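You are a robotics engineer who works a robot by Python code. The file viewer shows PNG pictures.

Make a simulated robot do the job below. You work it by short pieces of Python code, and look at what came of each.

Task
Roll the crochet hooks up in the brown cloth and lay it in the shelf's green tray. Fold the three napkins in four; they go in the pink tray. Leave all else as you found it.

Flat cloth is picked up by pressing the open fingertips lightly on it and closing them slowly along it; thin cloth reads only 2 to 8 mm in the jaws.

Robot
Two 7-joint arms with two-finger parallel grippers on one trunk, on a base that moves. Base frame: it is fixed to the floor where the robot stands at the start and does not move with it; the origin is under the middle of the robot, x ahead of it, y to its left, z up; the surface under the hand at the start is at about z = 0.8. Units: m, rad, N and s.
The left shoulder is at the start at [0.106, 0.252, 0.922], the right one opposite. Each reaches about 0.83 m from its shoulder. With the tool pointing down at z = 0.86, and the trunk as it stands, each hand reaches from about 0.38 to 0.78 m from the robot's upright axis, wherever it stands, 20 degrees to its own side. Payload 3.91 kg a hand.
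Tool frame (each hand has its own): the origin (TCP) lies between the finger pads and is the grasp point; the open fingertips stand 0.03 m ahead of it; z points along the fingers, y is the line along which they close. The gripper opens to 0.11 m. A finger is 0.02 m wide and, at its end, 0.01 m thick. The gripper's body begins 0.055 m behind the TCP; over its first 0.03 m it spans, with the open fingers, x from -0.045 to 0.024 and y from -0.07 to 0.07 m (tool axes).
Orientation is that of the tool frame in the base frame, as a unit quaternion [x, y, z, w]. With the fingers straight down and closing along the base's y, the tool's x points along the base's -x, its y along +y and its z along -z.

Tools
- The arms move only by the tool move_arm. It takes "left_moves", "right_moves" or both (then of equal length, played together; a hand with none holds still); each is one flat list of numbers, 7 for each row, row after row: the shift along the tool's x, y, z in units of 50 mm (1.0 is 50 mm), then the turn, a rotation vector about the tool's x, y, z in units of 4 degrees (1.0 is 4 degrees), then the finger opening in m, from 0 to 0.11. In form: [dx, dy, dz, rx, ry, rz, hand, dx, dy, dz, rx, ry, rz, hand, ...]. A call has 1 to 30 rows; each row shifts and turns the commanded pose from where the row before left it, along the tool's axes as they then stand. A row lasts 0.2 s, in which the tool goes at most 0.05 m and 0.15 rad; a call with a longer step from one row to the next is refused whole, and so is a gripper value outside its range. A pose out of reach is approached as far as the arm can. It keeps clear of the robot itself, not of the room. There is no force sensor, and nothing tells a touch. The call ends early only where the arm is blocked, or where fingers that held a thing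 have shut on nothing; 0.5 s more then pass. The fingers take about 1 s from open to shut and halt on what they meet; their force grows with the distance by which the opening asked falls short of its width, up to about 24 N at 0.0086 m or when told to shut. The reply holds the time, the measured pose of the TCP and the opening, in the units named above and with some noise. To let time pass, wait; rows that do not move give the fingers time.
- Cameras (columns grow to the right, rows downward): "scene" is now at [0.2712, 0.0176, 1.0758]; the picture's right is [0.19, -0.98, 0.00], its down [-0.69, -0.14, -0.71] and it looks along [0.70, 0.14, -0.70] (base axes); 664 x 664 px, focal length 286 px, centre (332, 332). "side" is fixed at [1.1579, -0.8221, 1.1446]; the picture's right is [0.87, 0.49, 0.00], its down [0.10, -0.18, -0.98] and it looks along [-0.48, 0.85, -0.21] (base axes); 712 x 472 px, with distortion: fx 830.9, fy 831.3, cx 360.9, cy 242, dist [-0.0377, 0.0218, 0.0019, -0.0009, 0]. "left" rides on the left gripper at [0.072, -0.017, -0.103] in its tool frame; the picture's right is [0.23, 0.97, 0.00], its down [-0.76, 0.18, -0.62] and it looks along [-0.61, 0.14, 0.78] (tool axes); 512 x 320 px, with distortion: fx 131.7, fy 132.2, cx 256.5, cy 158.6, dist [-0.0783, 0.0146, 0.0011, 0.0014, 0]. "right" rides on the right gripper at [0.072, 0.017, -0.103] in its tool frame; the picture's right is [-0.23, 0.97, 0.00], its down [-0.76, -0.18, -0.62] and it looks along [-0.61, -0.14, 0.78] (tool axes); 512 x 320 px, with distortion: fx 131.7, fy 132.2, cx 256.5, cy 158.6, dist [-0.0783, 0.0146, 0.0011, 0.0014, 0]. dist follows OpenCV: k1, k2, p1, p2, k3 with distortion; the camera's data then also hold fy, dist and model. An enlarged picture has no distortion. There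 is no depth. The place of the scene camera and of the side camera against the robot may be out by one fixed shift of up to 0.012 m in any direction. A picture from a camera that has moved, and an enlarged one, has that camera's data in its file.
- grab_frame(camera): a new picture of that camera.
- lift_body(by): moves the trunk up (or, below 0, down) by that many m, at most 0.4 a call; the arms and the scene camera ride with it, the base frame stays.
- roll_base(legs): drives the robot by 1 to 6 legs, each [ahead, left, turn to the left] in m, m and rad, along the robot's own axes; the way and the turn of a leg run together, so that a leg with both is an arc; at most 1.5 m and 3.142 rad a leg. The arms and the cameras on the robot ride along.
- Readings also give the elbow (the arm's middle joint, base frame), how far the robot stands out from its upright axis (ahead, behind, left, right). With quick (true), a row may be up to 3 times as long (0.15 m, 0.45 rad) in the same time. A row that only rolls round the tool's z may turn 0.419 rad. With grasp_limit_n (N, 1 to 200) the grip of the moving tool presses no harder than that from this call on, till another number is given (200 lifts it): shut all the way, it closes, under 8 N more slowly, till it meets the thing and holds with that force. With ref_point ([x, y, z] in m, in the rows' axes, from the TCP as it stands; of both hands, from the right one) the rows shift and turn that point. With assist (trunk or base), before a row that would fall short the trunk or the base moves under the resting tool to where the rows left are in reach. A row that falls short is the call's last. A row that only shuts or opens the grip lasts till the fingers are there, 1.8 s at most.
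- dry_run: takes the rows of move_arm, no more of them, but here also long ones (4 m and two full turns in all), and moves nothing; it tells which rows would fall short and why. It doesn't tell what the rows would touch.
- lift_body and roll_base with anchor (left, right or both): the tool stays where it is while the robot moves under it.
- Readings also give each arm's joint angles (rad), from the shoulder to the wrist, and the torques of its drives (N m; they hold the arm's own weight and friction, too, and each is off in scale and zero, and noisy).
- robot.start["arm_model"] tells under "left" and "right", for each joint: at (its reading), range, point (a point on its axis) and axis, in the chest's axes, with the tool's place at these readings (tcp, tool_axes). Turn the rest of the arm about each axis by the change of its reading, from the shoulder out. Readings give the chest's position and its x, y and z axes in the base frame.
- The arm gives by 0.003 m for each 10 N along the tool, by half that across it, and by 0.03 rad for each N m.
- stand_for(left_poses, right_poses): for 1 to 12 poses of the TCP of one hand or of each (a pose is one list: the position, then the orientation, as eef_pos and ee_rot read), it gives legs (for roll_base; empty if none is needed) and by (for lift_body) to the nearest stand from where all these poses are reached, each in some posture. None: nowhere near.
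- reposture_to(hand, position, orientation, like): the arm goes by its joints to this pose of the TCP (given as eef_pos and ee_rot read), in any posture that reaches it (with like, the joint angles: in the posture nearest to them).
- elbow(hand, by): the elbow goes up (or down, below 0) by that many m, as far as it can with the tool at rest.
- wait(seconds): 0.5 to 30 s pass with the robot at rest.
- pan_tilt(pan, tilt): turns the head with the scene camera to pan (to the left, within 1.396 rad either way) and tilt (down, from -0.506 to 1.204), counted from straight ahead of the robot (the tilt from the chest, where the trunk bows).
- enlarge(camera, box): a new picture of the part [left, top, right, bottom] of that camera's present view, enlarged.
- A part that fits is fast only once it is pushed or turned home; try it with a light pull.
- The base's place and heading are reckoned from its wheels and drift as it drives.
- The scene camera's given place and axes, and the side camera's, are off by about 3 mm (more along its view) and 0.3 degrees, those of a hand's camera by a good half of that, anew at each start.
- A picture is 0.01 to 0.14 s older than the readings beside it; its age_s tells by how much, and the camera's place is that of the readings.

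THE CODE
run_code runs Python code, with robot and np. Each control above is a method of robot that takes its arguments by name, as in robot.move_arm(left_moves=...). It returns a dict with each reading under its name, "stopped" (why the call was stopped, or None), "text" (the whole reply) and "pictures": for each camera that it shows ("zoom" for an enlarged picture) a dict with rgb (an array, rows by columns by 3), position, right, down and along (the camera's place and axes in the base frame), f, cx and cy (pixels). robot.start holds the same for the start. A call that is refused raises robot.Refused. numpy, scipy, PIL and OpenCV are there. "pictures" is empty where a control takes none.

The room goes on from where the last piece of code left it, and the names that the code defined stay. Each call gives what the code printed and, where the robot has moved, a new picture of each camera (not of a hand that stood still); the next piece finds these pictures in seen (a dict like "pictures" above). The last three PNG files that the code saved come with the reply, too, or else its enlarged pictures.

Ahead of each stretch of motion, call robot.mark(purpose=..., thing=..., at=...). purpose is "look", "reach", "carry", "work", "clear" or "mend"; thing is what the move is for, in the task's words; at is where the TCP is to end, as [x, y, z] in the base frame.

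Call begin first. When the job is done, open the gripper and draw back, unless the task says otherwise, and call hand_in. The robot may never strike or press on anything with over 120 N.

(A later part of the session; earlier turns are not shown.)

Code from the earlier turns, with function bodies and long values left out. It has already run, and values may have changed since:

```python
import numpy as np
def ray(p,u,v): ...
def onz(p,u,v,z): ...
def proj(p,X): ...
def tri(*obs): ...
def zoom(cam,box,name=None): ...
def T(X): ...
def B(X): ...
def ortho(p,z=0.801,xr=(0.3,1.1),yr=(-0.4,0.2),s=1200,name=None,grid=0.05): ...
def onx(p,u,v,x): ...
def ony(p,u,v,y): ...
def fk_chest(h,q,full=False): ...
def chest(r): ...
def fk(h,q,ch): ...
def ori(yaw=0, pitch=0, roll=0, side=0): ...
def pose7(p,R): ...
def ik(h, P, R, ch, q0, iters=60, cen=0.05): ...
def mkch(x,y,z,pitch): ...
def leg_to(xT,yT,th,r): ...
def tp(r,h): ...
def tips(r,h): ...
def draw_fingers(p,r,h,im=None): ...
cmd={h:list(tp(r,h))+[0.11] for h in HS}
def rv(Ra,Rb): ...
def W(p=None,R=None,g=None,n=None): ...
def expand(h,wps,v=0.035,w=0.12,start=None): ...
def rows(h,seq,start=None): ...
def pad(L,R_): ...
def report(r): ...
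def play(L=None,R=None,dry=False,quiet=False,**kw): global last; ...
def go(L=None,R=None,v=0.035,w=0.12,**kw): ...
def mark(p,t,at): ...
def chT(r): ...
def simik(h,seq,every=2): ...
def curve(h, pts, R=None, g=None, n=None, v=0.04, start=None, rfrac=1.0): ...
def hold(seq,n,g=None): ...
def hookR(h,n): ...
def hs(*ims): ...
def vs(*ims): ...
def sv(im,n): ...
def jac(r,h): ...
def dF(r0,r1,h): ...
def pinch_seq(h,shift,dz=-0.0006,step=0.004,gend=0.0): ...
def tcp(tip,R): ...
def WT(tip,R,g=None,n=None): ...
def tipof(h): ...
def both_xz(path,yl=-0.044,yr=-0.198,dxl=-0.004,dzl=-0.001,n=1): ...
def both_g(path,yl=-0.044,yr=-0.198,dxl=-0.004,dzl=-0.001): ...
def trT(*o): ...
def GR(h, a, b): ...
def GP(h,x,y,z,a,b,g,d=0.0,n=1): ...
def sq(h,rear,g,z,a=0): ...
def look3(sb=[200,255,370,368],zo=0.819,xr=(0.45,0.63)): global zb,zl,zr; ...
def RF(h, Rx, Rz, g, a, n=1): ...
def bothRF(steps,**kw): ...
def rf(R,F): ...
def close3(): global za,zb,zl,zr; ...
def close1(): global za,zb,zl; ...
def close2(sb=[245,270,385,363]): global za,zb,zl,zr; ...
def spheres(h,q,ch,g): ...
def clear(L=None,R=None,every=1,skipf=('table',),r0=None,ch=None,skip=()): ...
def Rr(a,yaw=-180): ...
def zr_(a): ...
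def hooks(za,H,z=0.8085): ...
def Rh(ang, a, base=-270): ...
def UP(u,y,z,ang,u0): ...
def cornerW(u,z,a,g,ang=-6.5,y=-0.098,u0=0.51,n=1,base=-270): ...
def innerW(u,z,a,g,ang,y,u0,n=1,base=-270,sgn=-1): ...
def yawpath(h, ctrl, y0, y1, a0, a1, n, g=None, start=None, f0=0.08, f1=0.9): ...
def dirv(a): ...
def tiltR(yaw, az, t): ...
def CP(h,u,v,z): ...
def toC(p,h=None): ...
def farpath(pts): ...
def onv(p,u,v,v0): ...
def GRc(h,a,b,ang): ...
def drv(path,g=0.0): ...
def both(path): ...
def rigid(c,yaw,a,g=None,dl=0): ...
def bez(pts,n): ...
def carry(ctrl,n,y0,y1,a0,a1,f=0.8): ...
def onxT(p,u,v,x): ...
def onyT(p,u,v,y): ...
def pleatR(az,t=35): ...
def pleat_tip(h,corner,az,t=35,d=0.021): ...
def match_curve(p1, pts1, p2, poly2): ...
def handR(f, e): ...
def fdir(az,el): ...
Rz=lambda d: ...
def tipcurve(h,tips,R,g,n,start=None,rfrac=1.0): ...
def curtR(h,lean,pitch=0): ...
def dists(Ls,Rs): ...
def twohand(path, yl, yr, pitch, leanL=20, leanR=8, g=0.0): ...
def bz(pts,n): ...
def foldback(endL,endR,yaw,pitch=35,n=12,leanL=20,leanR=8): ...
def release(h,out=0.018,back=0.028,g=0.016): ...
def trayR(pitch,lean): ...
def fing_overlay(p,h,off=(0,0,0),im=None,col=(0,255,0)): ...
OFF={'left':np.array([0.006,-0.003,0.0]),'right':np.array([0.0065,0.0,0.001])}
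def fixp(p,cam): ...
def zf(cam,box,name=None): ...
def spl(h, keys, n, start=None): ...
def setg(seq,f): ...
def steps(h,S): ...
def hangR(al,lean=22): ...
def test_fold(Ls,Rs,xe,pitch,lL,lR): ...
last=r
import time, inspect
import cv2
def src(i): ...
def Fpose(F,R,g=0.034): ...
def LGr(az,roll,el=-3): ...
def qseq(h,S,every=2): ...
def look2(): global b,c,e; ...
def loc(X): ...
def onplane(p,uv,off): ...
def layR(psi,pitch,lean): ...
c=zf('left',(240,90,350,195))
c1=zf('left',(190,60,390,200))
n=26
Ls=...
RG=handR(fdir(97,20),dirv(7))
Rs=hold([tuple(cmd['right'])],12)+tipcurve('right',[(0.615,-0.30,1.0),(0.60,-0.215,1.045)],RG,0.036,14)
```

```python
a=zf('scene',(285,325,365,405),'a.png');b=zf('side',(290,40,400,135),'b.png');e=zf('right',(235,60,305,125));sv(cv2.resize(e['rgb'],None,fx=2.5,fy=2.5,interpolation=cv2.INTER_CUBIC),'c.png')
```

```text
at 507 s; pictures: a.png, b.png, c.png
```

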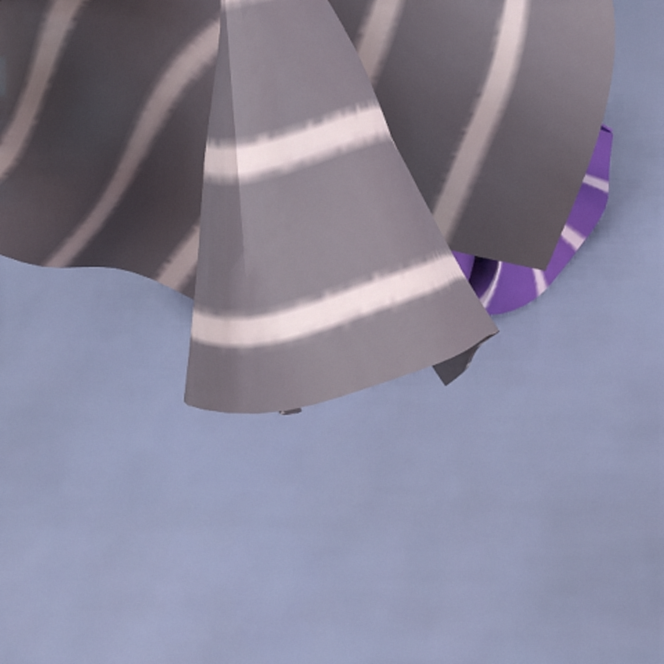

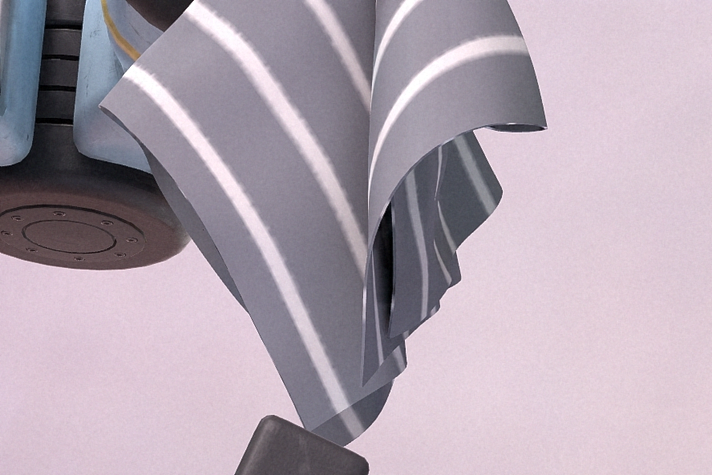

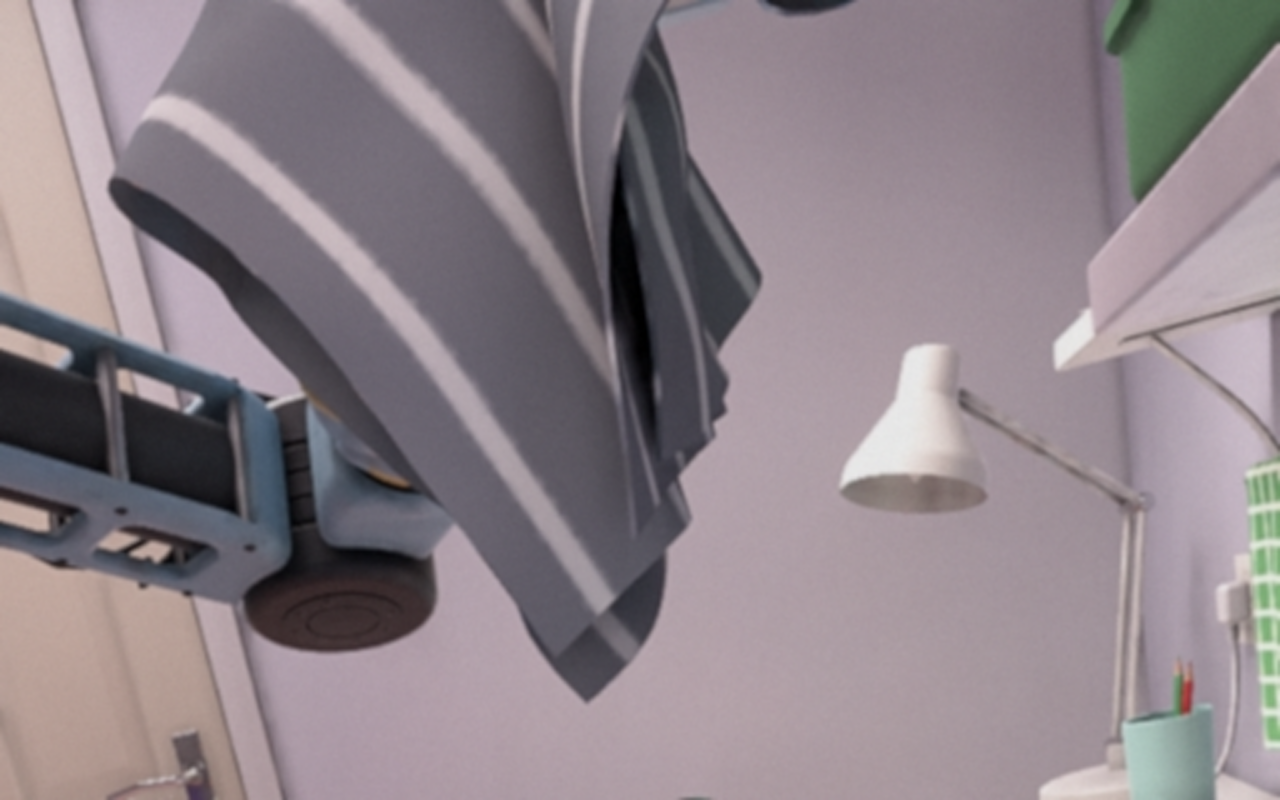

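```python
E=lambda x,y:(x/2.5,y/2.5)
for nm,eo,bo in [('front corner',E(556,659),(306,428)),('low corner',E(589,701),(335,453)),('left corner',E(632,538),(362,386)),('left corner2',E(660,460),(390,340))]:
    print(nm,'b-e',trT((e,*eo),(b,*bo)))
    for ao in [(497,332),(447,386),(290,414),(543,269)]:
        X,er=trT((a,*ao),(e,*eo),(b,*bo))
        if max(er)<0.004: print('   ',ao,X,er)
print('tube end',trT((a,186,402),(b,99,106)))
print('front hem stripe',trT((b,340,410),(e,*E(600,612))),'2nd',trT((b,397,372),(e,*E(690,520))))
print('low hem stripe',trT((b,365,428),(e,*E(633,660))))
print(tipof('left')-OFF['left'])
```

```text
front corner b-e (array([ 0.5929, -0.1094,  1.0682]), [0.0006, 0.0006])
    (447, 386) [ 0.5944 -0.1215  1.0683] [0.001, 0.0002, 0.0012]
    (290, 414) [ 0.5896 -0.093   1.0672] [0.0015, 0.0011, 0.0011]
low corner b-e (array([ 0.592 , -0.0651,  1.059 ]), [0.0021, 0.0021])
    (447, 386) [ 0.5998 -0.1215  1.0614] [0.0017, 0.0018, 0.0034]
    (290, 414) [ 0.5952 -0.0924  1.0597] [0.0022, 0.0015, 0.0032]
left corner b-e (array([ 0.611 , -0.133 ,  1.0812]), [0.0012, 0.0012])
    (543, 269) [ 0.6114 -0.139   1.0809] [0.0009, 0.001, 0.0016]
left corner2 b-e (array([ 0.6152, -0.1127,  1.092 ]), [0.0013, 0.0013])
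tube end (array([ 0.5341, -0.0834,  1.1519]), [0.0008, 0.0008])
front hem stripe (array([ 0.6016, -0.1097,  1.0733]), [0.001, 0.001]) 2nd (array([ 0.6172, -0.1092,  1.0833]), [0.0006, 0.0006])
low hem stripe (array([ 0.5983, -0.0441,  1.0643]), [0.0012, 0.0012])
[ 0.604 -0.057  1.195]
at 507 s; pictures: none, as the robot has not moved
```

```python
print('bottom');_=match_curve(a,[(520,264),(490,258),(457,252)],b,[(362,386),(372,375),(384,363),(400,345),(415,330)])
print('vert');_=match_curve(a,[(560,225),(590,150),(612,50)],b,[(362,386),(364,320),(368,260),(380,210),(405,170),(440,142)])
c=zf('left',(215,100,305,175));sv(cv2.resize(c['rgb'],None,fx=2,fy=2,interpolation=cv2.INTER_CUBIC),'c.png')
b2=zf('side',(330,70,370,125));bb=np.clip((b2['rgb'].astype(float)-40)*2.0,0,255).astype(np.uint8);sv(cv2.resize(bb,None,fx=1.5,fy=1.5,interpolation=cv2.INTER_CUBIC),'b.png')
```

```text
bottom
(520, 264) [362. 386.] [ 0.6121 -0.1349  1.0806] [0.0004, 0.0004]
(490, 258) [365. 383.] [ 0.6123 -0.1295  1.0814] [0.0, 0.0]
(457, 252) [370. 377.] [ 0.6128 -0.1234  1.0825] [0.0, 0.0]
vert
(560, 225) [363. 353.] [ 0.6137 -0.1419  1.0895] [0.0001, 0.0001]
(590, 150) [367. 276.] [ 0.6154 -0.1462  1.1091] [0.0, 0.0]
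(612, 50) [388. 198.] [ 0.6213 -0.149   1.1285] [0.0001, 0.0001]
at 507 s; pictures: c.png, b.png
```

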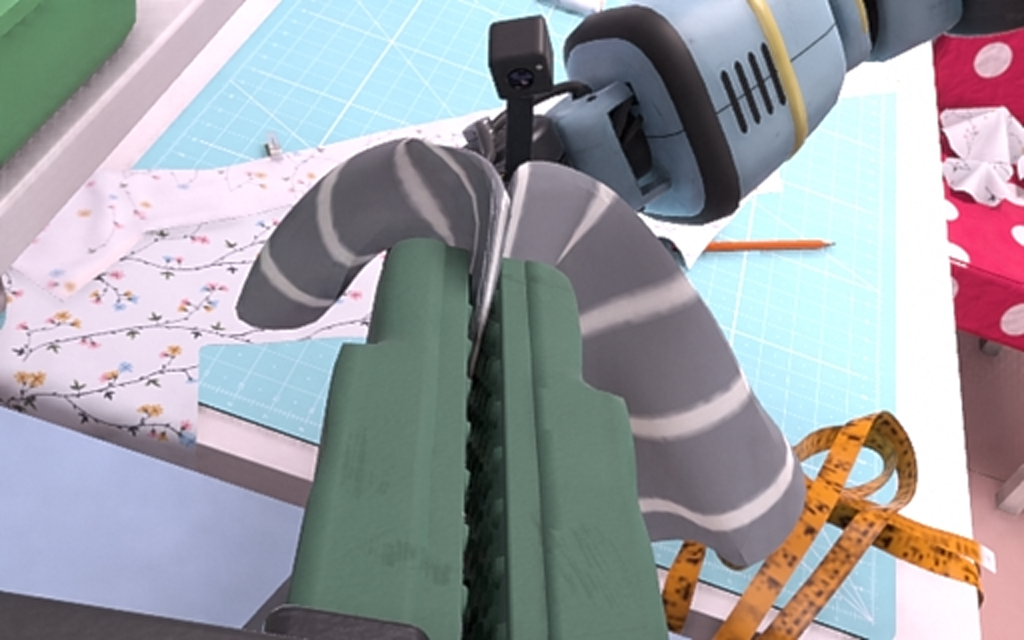

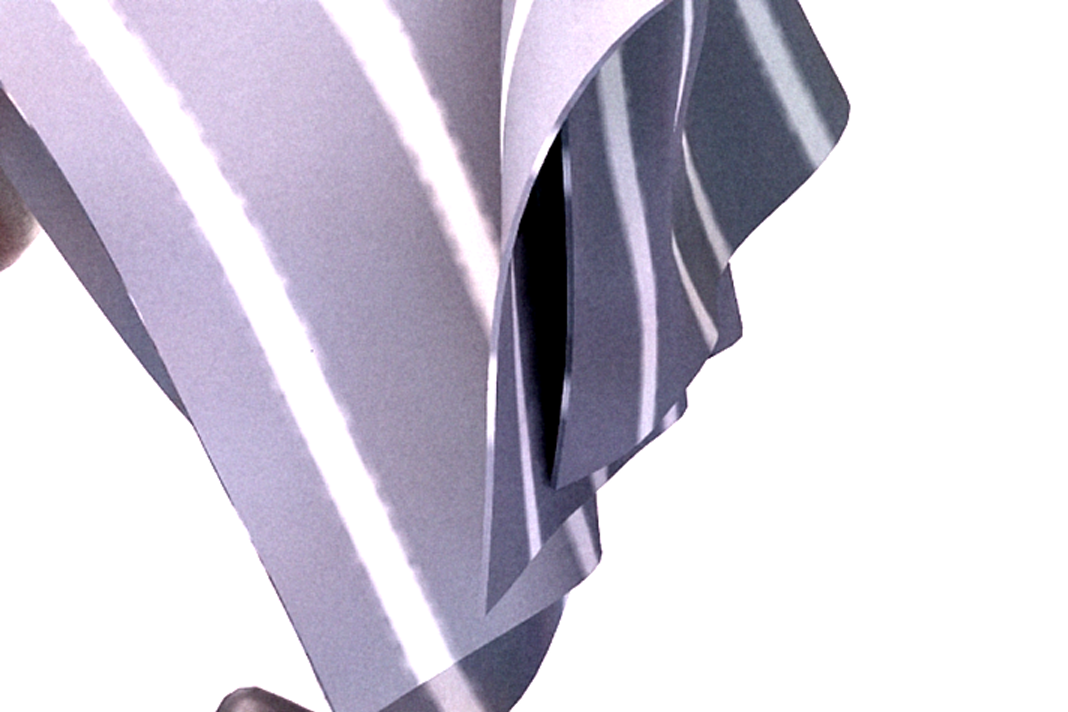

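```python
K=np.array([0.6114,-0.139,1.0809])
RG=handR(fdir(87,7),dirv(-3));f_=RG[:,2]
tip=K+OFF['right']+0.020*f_+0.0045*RG[:,0]+[-0.001,0.001,0]
R1=tipcurve('right',[tip-0.05*f_,tip],RG,0.026,7)
steps('right',R1);clear(None,R1)
mark('reach','grey napkin',tcp(tip,RG))
play(None,R1)
time.sleep(0.5)
a=zf('scene',(300,315,390,405));e=zf('right',(210,70,300,160))
sv(hs(a['rgb'],cv2.resize(e['rgb'],None,fx=2,fy=2,interpolation=cv2.INTER_CUBIC)),'m.png')
```

```text
right max step 0.019 rot 0.049
{('right', 'shelf'): (np.float64(0.034), 6, 'body')} jointmargin {'right': np.float64(0.52)}
l P [ 0.6061 -0.0292  1.2028] err [1.2 1.9 1.6] rot0.3 g 0.0025 q [ 0.99  0.99 -0.82  2.31 -1.31  0.6  -0.42] elb [0.43 0.41 1.15]
r P [ 0.6178 -0.1502  1.0846] err [ 1.4 -1.8 -0.5] rot0.6 g 0.0269 q [ 1.09  0.87 -1.46  1.98  0.13  0.49 -2.21] elb [ 0.46 -0.6   1.13]
at 509 s; pictures: scene, right, side, m.png
```

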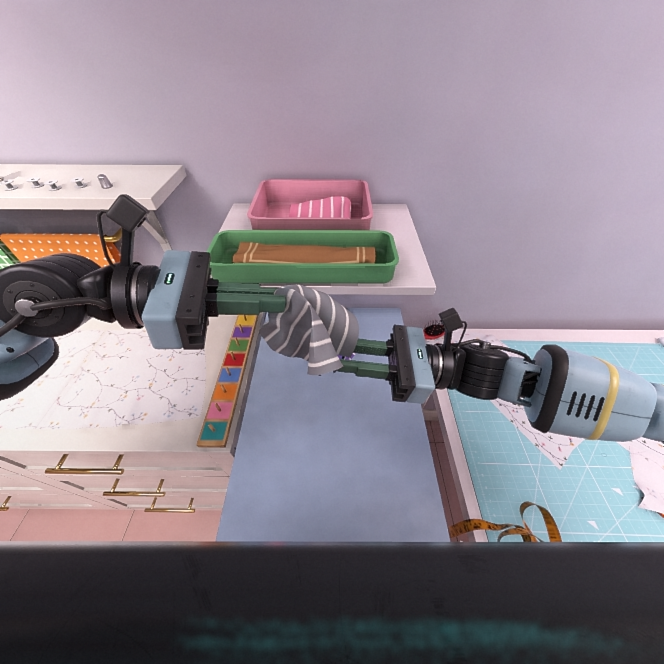

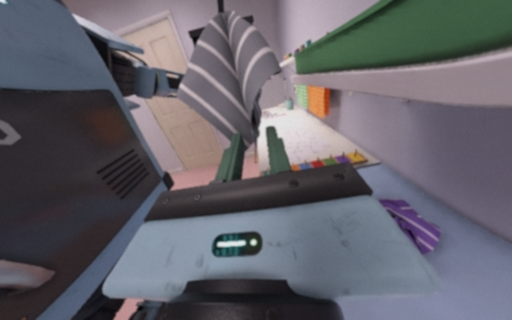

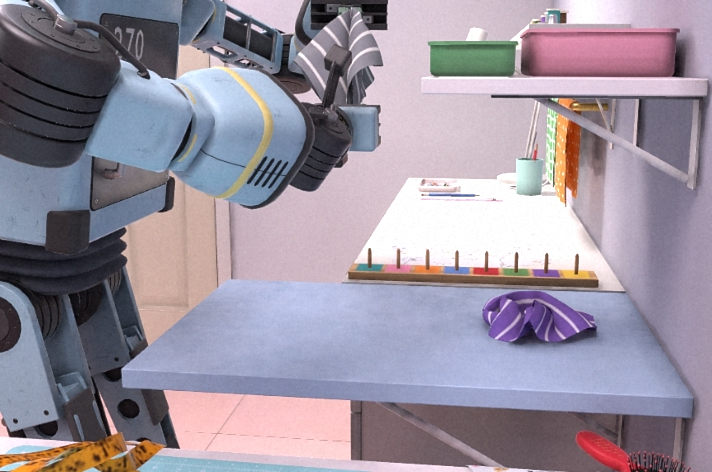

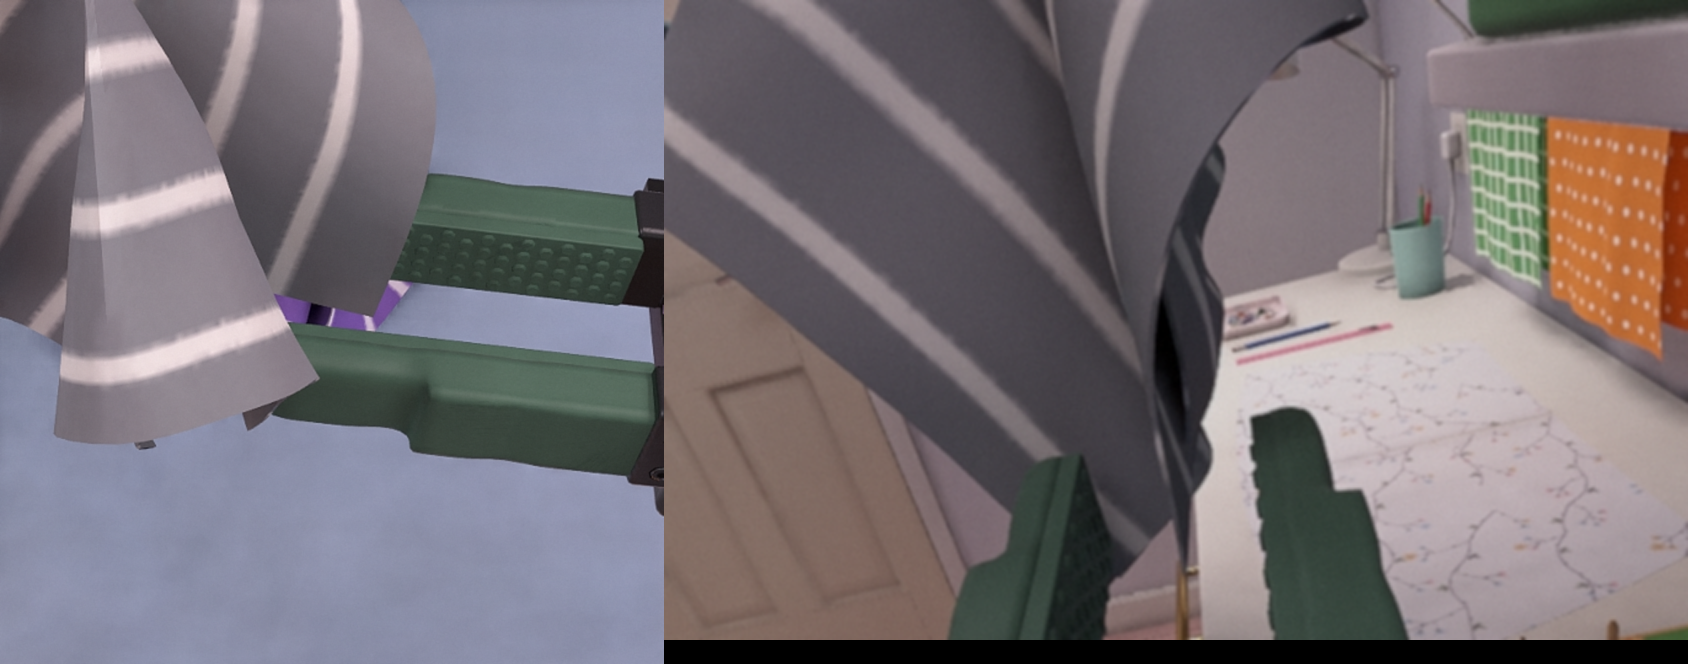

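```python
P,R=tp(last,'right')
F1,er=trT((a,395,281),(e,300,300));
K,er=trT((a,374,317),(e,261,282));print(K,er,'in tool',R.T@(K+OFF['right']-P))
# second corner: seen in the hand camera near (262,215); its depth from the earlier side picture
for uv in [(262,212),(261,222)]:
    X,er=trT((e,*uv),(b,390,340));print(X,er,R.T@(X+OFF['right']-P))
e2=zf('right',(235,105,280,150));bb=np.clip((e2['rgb'].astype(float)-20)*2.2,0,255).astype(np.uint8);sv(cv2.resize(bb,None,fx=2,fy=2,interpolation=cv2.INTER_CUBIC),'c.png')
```

```text
[ 0.6102 -0.1392  1.0814] [0.001, 0.001] in tool [-0.0036 -0.0015  0.0106]
[ 0.6141 -0.0991  1.0907] [0.0003, 0.0003] [0.0007 0.0007 0.0516]
[ 0.6146 -0.1096  1.0909] [0.0013, 0.0013] [0.0022 0.0016 0.0413]
at 509 s; pictures: c.png
```

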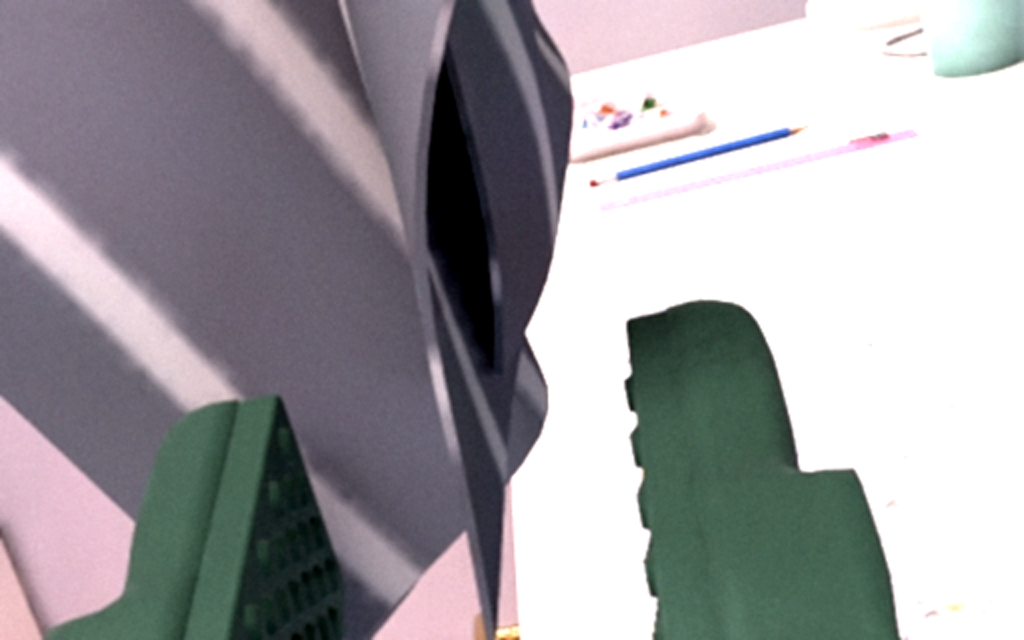

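```python
P,R,g=cmd['right']
play(None,[(P+[-0.001,0.001,0],R,0.014),(P+[-0.001,0.001,0],R,0.0),(P+[-0.001,0.001,0],R,0.0)])
a=zf('scene',(300,315,390,405));e=zf('right',(210,70,300,160))
sv(hs(a['rgb'],cv2.resize(e['rgb'],None,fx=2,fy=2,interpolation=cv2.INTER_CUBIC)),'m.png')
n=24
Rs=spl('right',[(9,(0.605,-0.145,1.135),handR(fdir(90,-45),dirv(0))),(16,(0.60,-0.165,1.15),curtR('right',18)),(24,(0.60,-0.17,1.15),hangR(80,18))],n)
LG=handR(fdir(-85,-3),dirv(185))
Ls=spl('left',[(8,(0.605,-0.035,1.14),handR(fdir(-82,-10),dirv(188))),(16,(0.60,-0.02,1.04),LG),(24,(0.595,-0.015,0.99),LG)],n)
steps('left',Ls);steps('right',Rs);dists(Ls,Rs);clear(Ls,Rs)
```

```text
l P [ 0.6061 -0.0292  1.2028] err [1.2 1.9 1.6] rot0.3 g 0.0025 q [ 0.99  0.99 -0.82  2.31 -1.31  0.6  -0.42] elb [0.43 0.41 1.15]
r P [ 0.6168 -0.149   1.0847] err [ 1.5 -1.5 -0.4] rot0.6 g 0.0017 q [ 1.09  0.87 -1.46  1.99  0.13  0.48 -2.21] elb [ 0.46 -0.6   1.13]
left max step 0.014 rot 0.019
right max step 0.009 rot 0.104
[0.117 0.112 0.108 0.104 0.102 0.101 0.103 0.107 0.113 0.121 0.131 0.141 0.152 0.162 0.173 0.182 0.19  0.197 0.204 0.209 0.213 0.217 0.22  0.223]
{('right', 'shelf'): (np.float64(0.028), 1, 'body'), ('right', 'green'): (np.float64(0.039), 2, 'body')} jointmargin {'left': np.float64(0.2), 'right': np.float64(0.32)}
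at 510 s; pictures: scene, right, side, m.png
```

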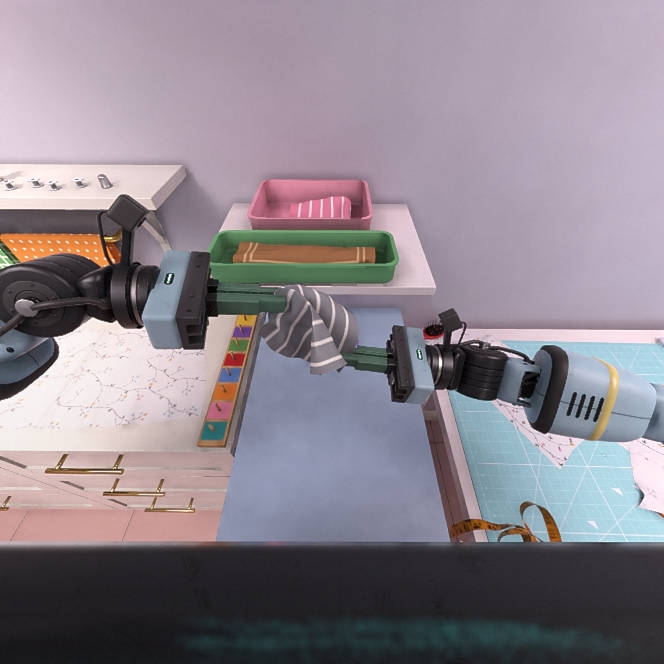

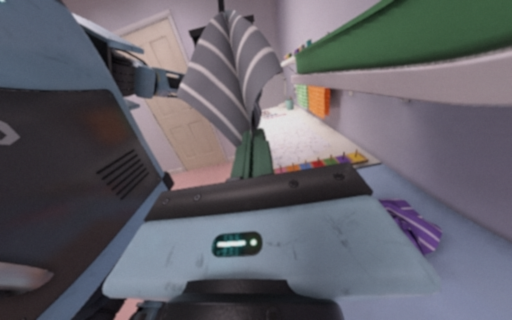

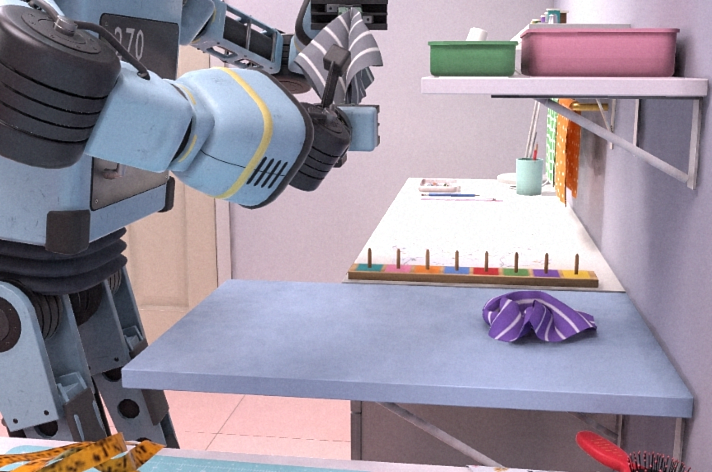

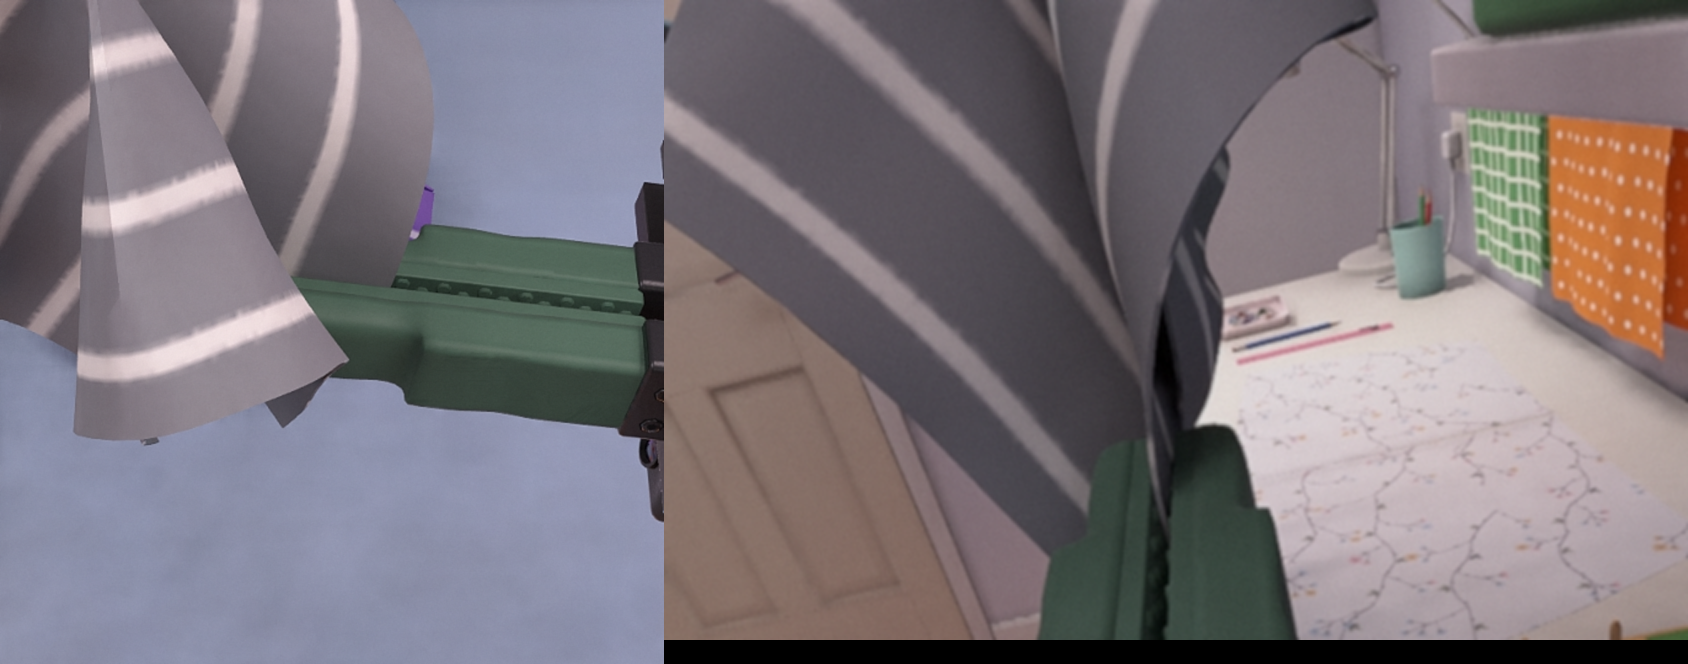

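```python
n=22
Rs=spl('right',[(8,(0.60,-0.15,1.135),handR(fdir(92,-38),dirv(2))),(14,(0.593,-0.16,1.168),hangR(108,22)),(22,(0.585,-0.16,1.185),hangR(150,18))],n)
LG=handR(fdir(-88,-3),dirv(182))
Ls=spl('left',[(8,(0.605,-0.025,1.13),handR(fdir(-82,-14),dirv(188))),(15,(0.60,-0.015,1.045),handR(fdir(-85,-8),dirv(185))),(22,(0.59,-0.02,0.995),LG)],n)
Ls=setg(Ls,lambda i:0.0 if i<7 else 0.036)
steps('left',Ls);steps('right',Rs);dists(Ls,Rs);clear(Ls,Rs);play(Ls,Rs,dry=True)
```

```text
left max step 0.013 rot 0.02
right max step 0.01 rot 0.108
[0.117 0.113 0.109 0.108 0.109 0.112 0.118 0.125 0.134 0.143 0.153 0.163 0.173 0.183 0.193 0.202 0.209 0.216 0.222 0.228 0.232 0.236]
{('right', 'shelf'): (np.float64(0.029), 1, 'body')} jointmargin {'left': np.float64(0.2), 'right': np.float64(0.31)}
22 rows: every row is in reach
at 510 s; pictures: scene, side
```

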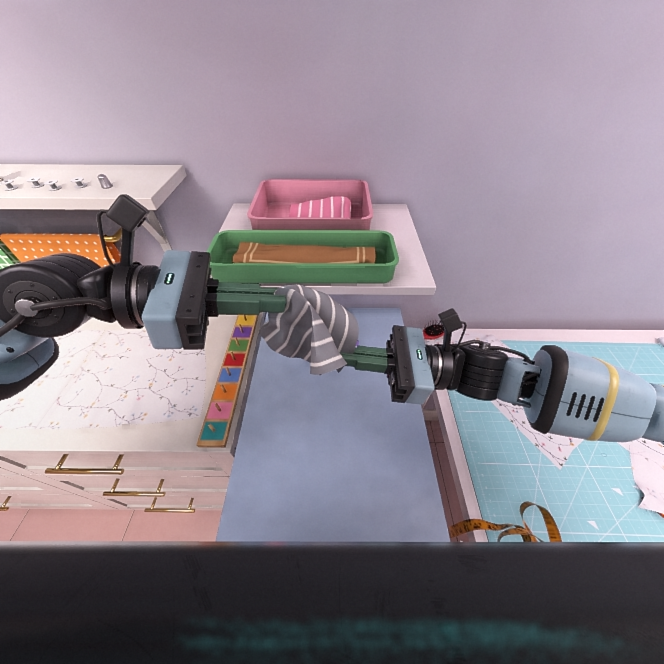

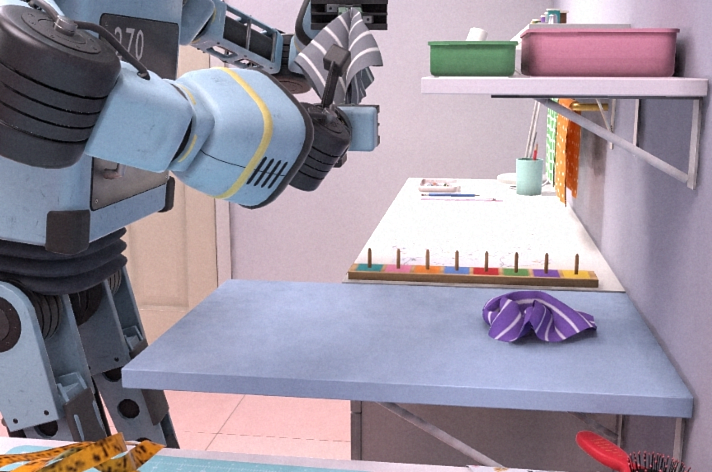

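```python
Ls=setg(Ls,lambda i:0.0 if i<6 else 0.036)
mark('work','grey napkin',Rs[-1][0])
r=play(Ls,Rs)
time.sleep(2.5)
a=zf('scene',(270,310,430,470),'a.png');e=zf('right',(210,65,310,155));c=zf('left',(195,40,335,170));b=zf('side',(230,30,440,300),'b.png')
sv(vs(cv2.resize(c['rgb'],None,fx=2,fy=2,interpolation=cv2.INTER_CUBIC),cv2.resize(e['rgb'],None,fx=2,fy=2,interpolation=cv2.INTER_CUBIC)),'c.png')
```

```text
l P [0.589  0.0109 0.9978] err [0.1 1.  1.2] rot0.1 g 0.0356 q [ 0.33  0.84 -0.64  1.92 -0.82  0.86 -1.56] elb [0.33 0.38 1.04]
r P [ 0.5949 -0.1662  1.2128] err [ 1.9 -1.6 -0.7] rot0.7 g 0.0017 q [ 2.4   0.39 -2.04  1.82 -0.62  1.28 -1.54] elb [ 0.51 -0.46  1.46]
at 518 s; pictures: scene, right, left, side, a.png, b.png, c.png
```

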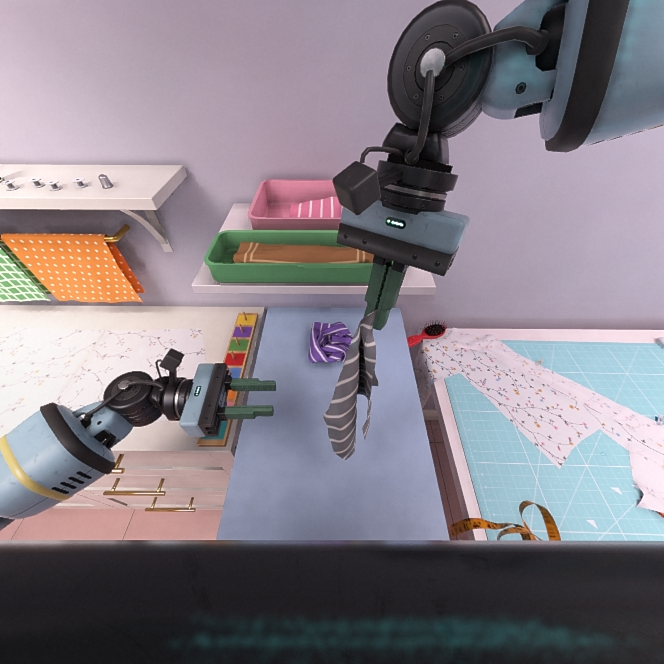

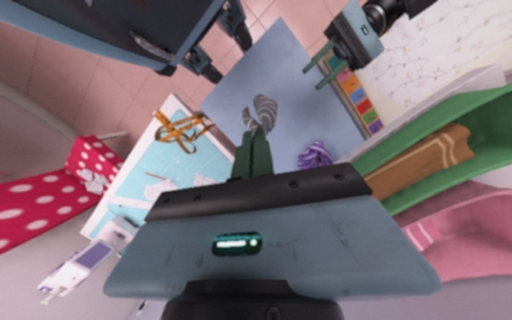

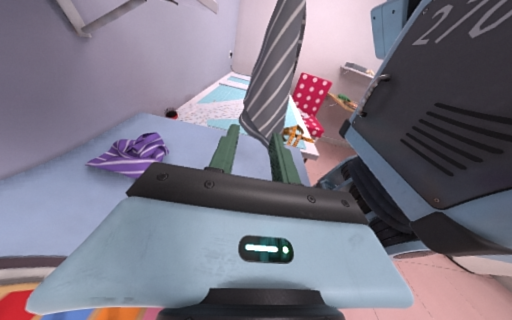

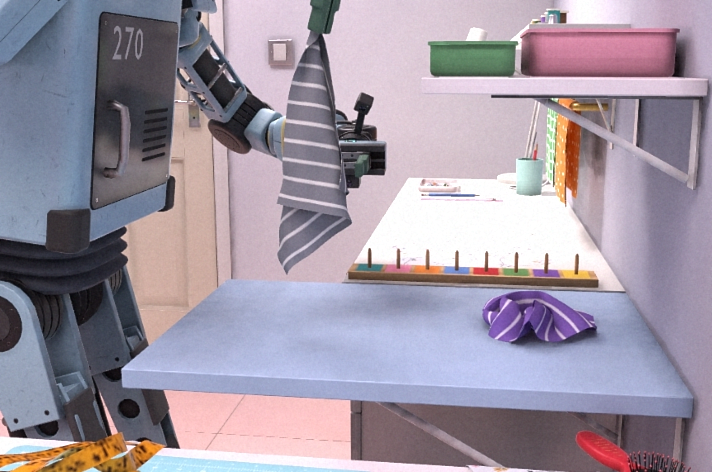

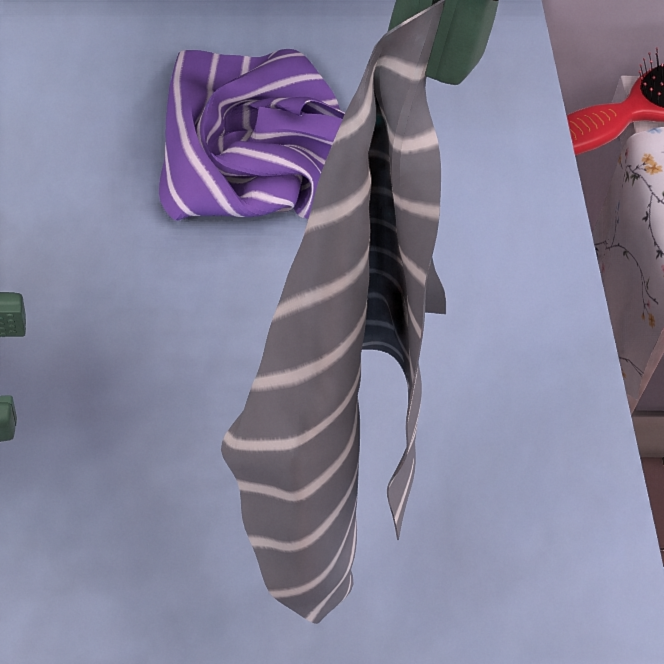

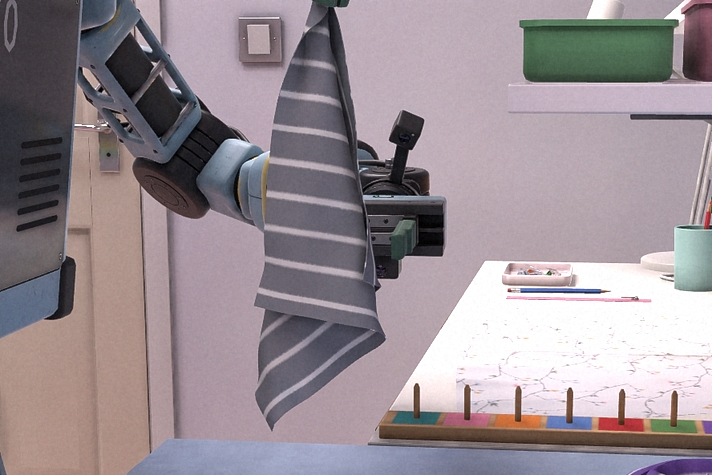

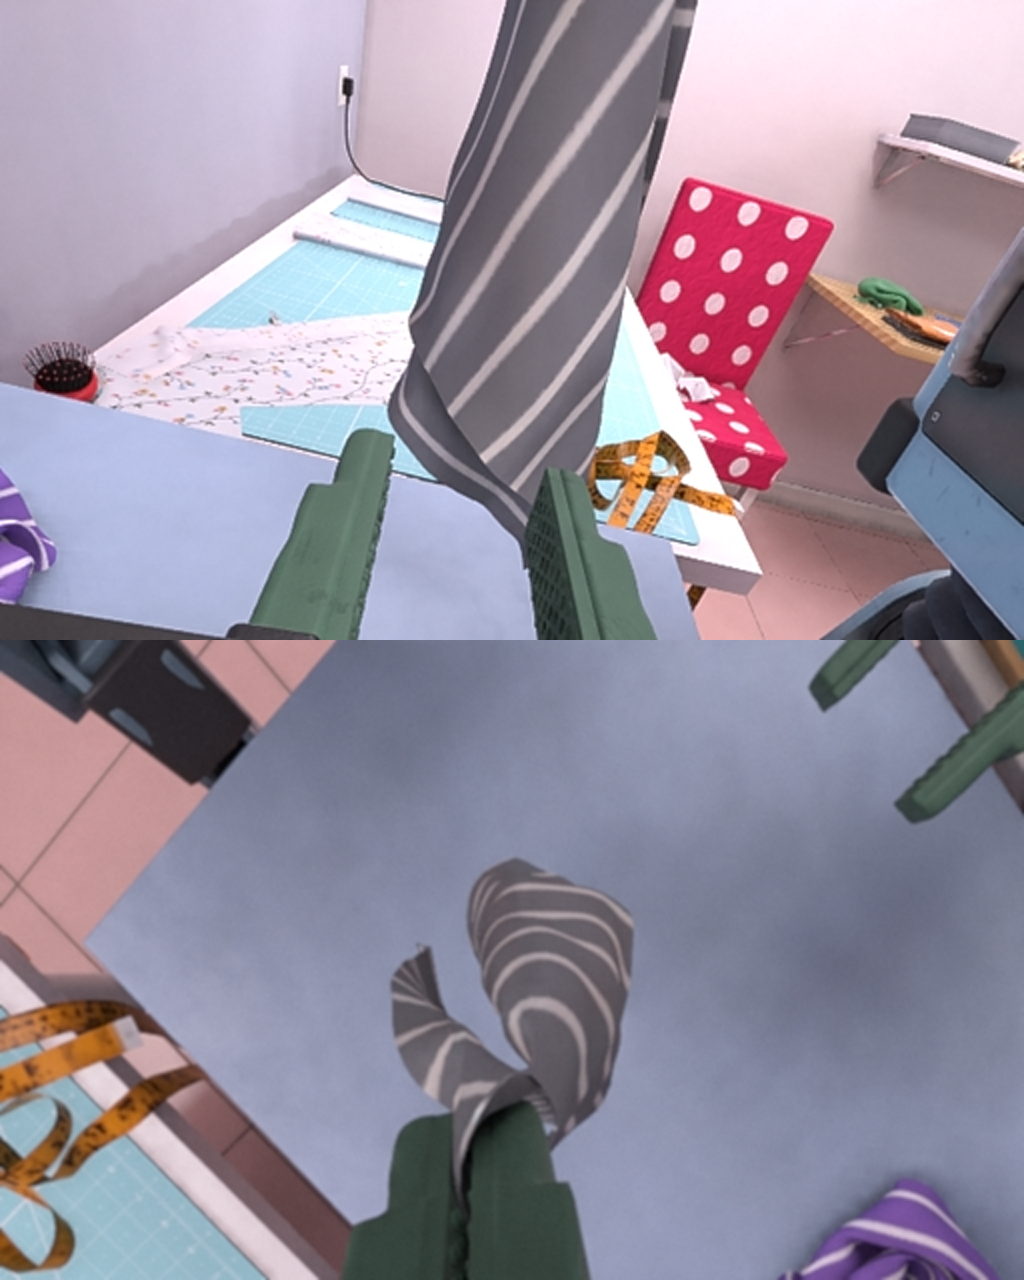

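```python
b=zf('side',(315,120,375,240));bb=np.clip((b['rgb'].astype(float)-40)*1.8,0,255).astype(np.uint8);sv(cv2.resize(bb,None,fx=2,fy=2,interpolation=cv2.INTER_CUBIC),'b.png')
a=zf('scene',(345,350,405,410),'a.png')
b0=zf('side',(300,20,370,120),'c.png')
```

```text
at 518 s; pictures: b.png, a.png, c.png
```

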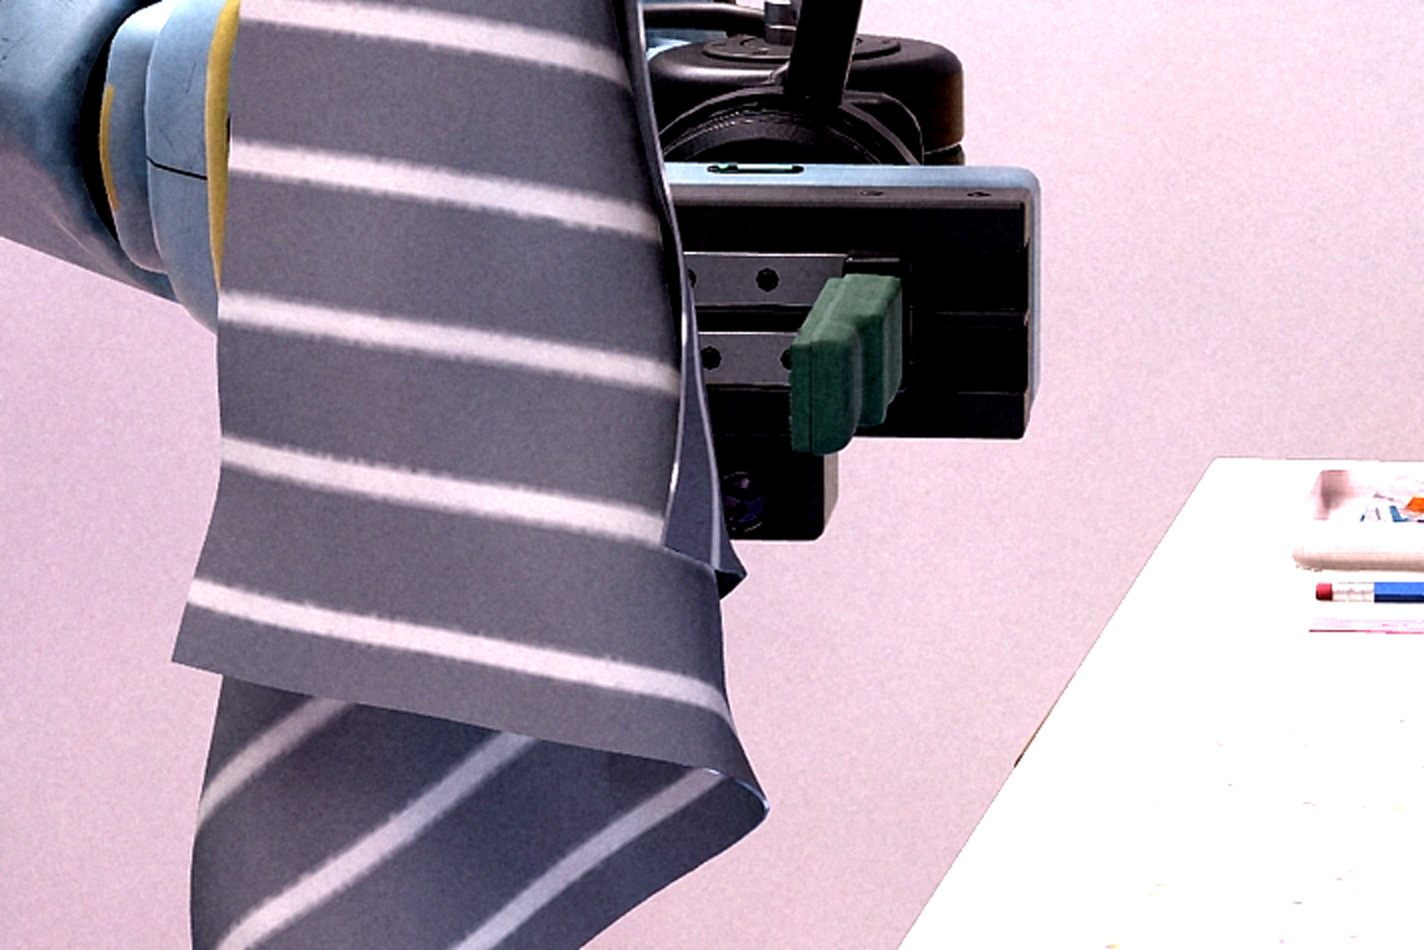

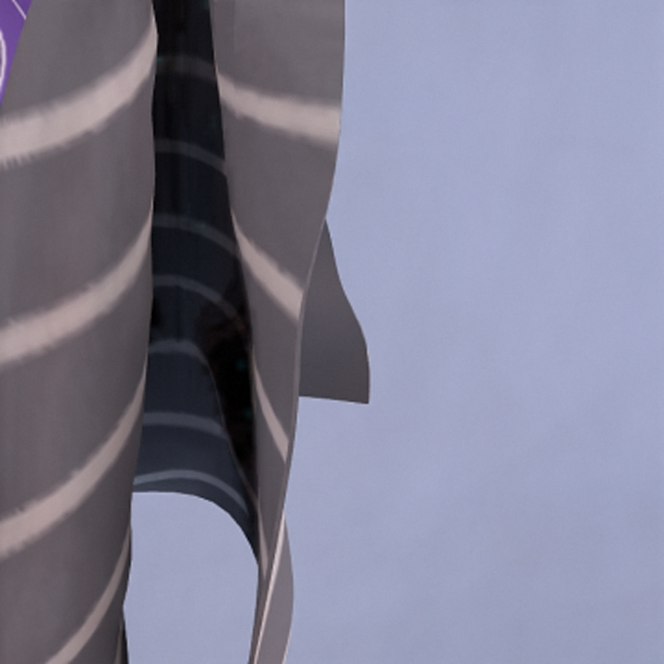

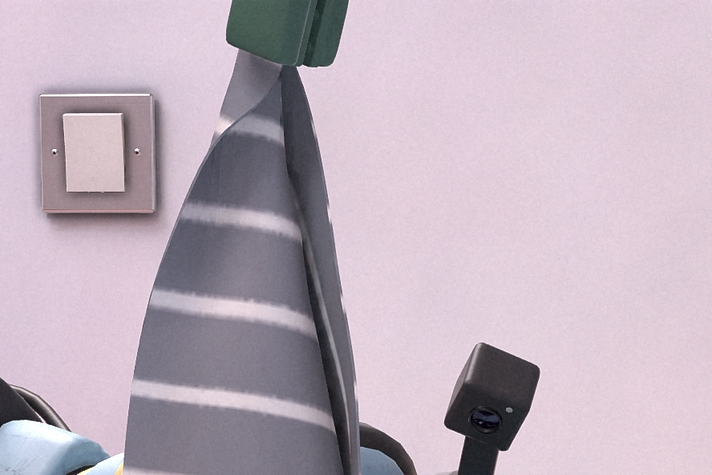

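```python
C2,er=trT((a,369,403),(b,332,273));print('C2',C2,er)
_=match_curve(a,[(335,400),(300,396)],b,[(332,273),(345,280),(358,285),(372,288)])
_=match_curve(a,[(367,345),(345,285),(327,218)],b,[(332,273),(336,240),(341,190),(343,150),(338,120),(326,70),(320,0)])
for y in (-0.11,-0.13,-0.15): print(y,onyT(b,372,288,y),onyT(b,384,403,y))
print('stripe',[onyT(b,357,283,y) for y in (-0.15,-0.155)])
print('lobe',[np.round(onzT,3) for onzT in [T(onz(a,u_,v_,z_)) for u_,v_,z_ in [(140,492,0.94),(215,505,0.95),(258,565,0.96)]]])
print(tipof('right')-OFF['right'])
```

```text
C2 [ 0.6107 -0.1917  0.996 ] [0.001, 0.001]
(335, 400) [332. 273.] [ 0.6106 -0.1866  0.9956] [0.0003, 0.0003]
(300, 396) [338. 276.] [ 0.6119 -0.1814  0.9941] [0.0, 0.0]
(367, 345) [336. 236.] [ 0.6129 -0.1904  1.0079] [0.0, 0.0]
(345, 285) [341. 185.] [ 0.6137 -0.1853  1.0234] [0.0, 0.0]
(327, 218) [336. 113.] [ 0.6114 -0.1799  1.045 ] [0.0, 0.0]
-0.11 [ 0.612  -0.11    0.9796] [ 0.616  -0.11    0.9404]
-0.13 [ 0.615  -0.13    0.9827] [ 0.6189 -0.13    0.9441]
-0.15 [ 0.618  -0.15    0.9857] [ 0.6218 -0.15    0.9479]
stripe [array([ 0.6131, -0.15  ,  0.9872]), array([ 0.6138, -0.155 ,  0.988 ])]
lobe [array([ 0.625, -0.16 ,  0.94 ]), array([ 0.617, -0.172,  0.95 ]), array([ 0.6  , -0.177,  0.96 ])]
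[ 0.5785 -0.16    1.184 ]
at 518 s; pictures: none, as the robot has not moved
```

```python
t0=tipof('right')-OFF['right'];rot=-163;t1=np.array((0.605,-0.15,1.18));n=23
Rs=spl('right',[(6,(0.592,-0.158,1.184),hangR(150+rot*0.24,18)),(12,(0.60,-0.155,1.182),hangR(150+rot*0.52,18)),(18,(0.604,-0.152,1.181),hangR(150+rot*0.80,18)),(23,t1,hangR(150+rot,18))],n)
Kp=t1-OFF['right']+Rz(rot)@(C2-t0);print(Kp)
LG=handR(fdir(-80,-10),dirv(190))
Ls=hold([tuple(cmd['left'])],15)+tipcurve('left',[Kp+OFF['left']-0.035*LG[:,2]+0.005*LG[:,0]],LG,0.028,8)
steps('right',Rs);print(clear(Ls,Rs));play(Ls,Rs,dry=True)
```

```text
[ 0.5584 -0.1291  0.991 ]
right max step 0.002 rot 0.138
{} jointmargin {'left': np.float64(0.31), 'right': np.float64(0.37)}
{'left': array([ 0.4588,  0.8506, -0.9425,  2.204 , -1.4409,  0.4069, -0.9607]), 'right': array([ 2.2763,  0.3182, -1.721 ,  2.054 , -1.3512,  1.4662,  1.9159])}
23 rows: every row is in reach
at 518 s; pictures: scene, side
```

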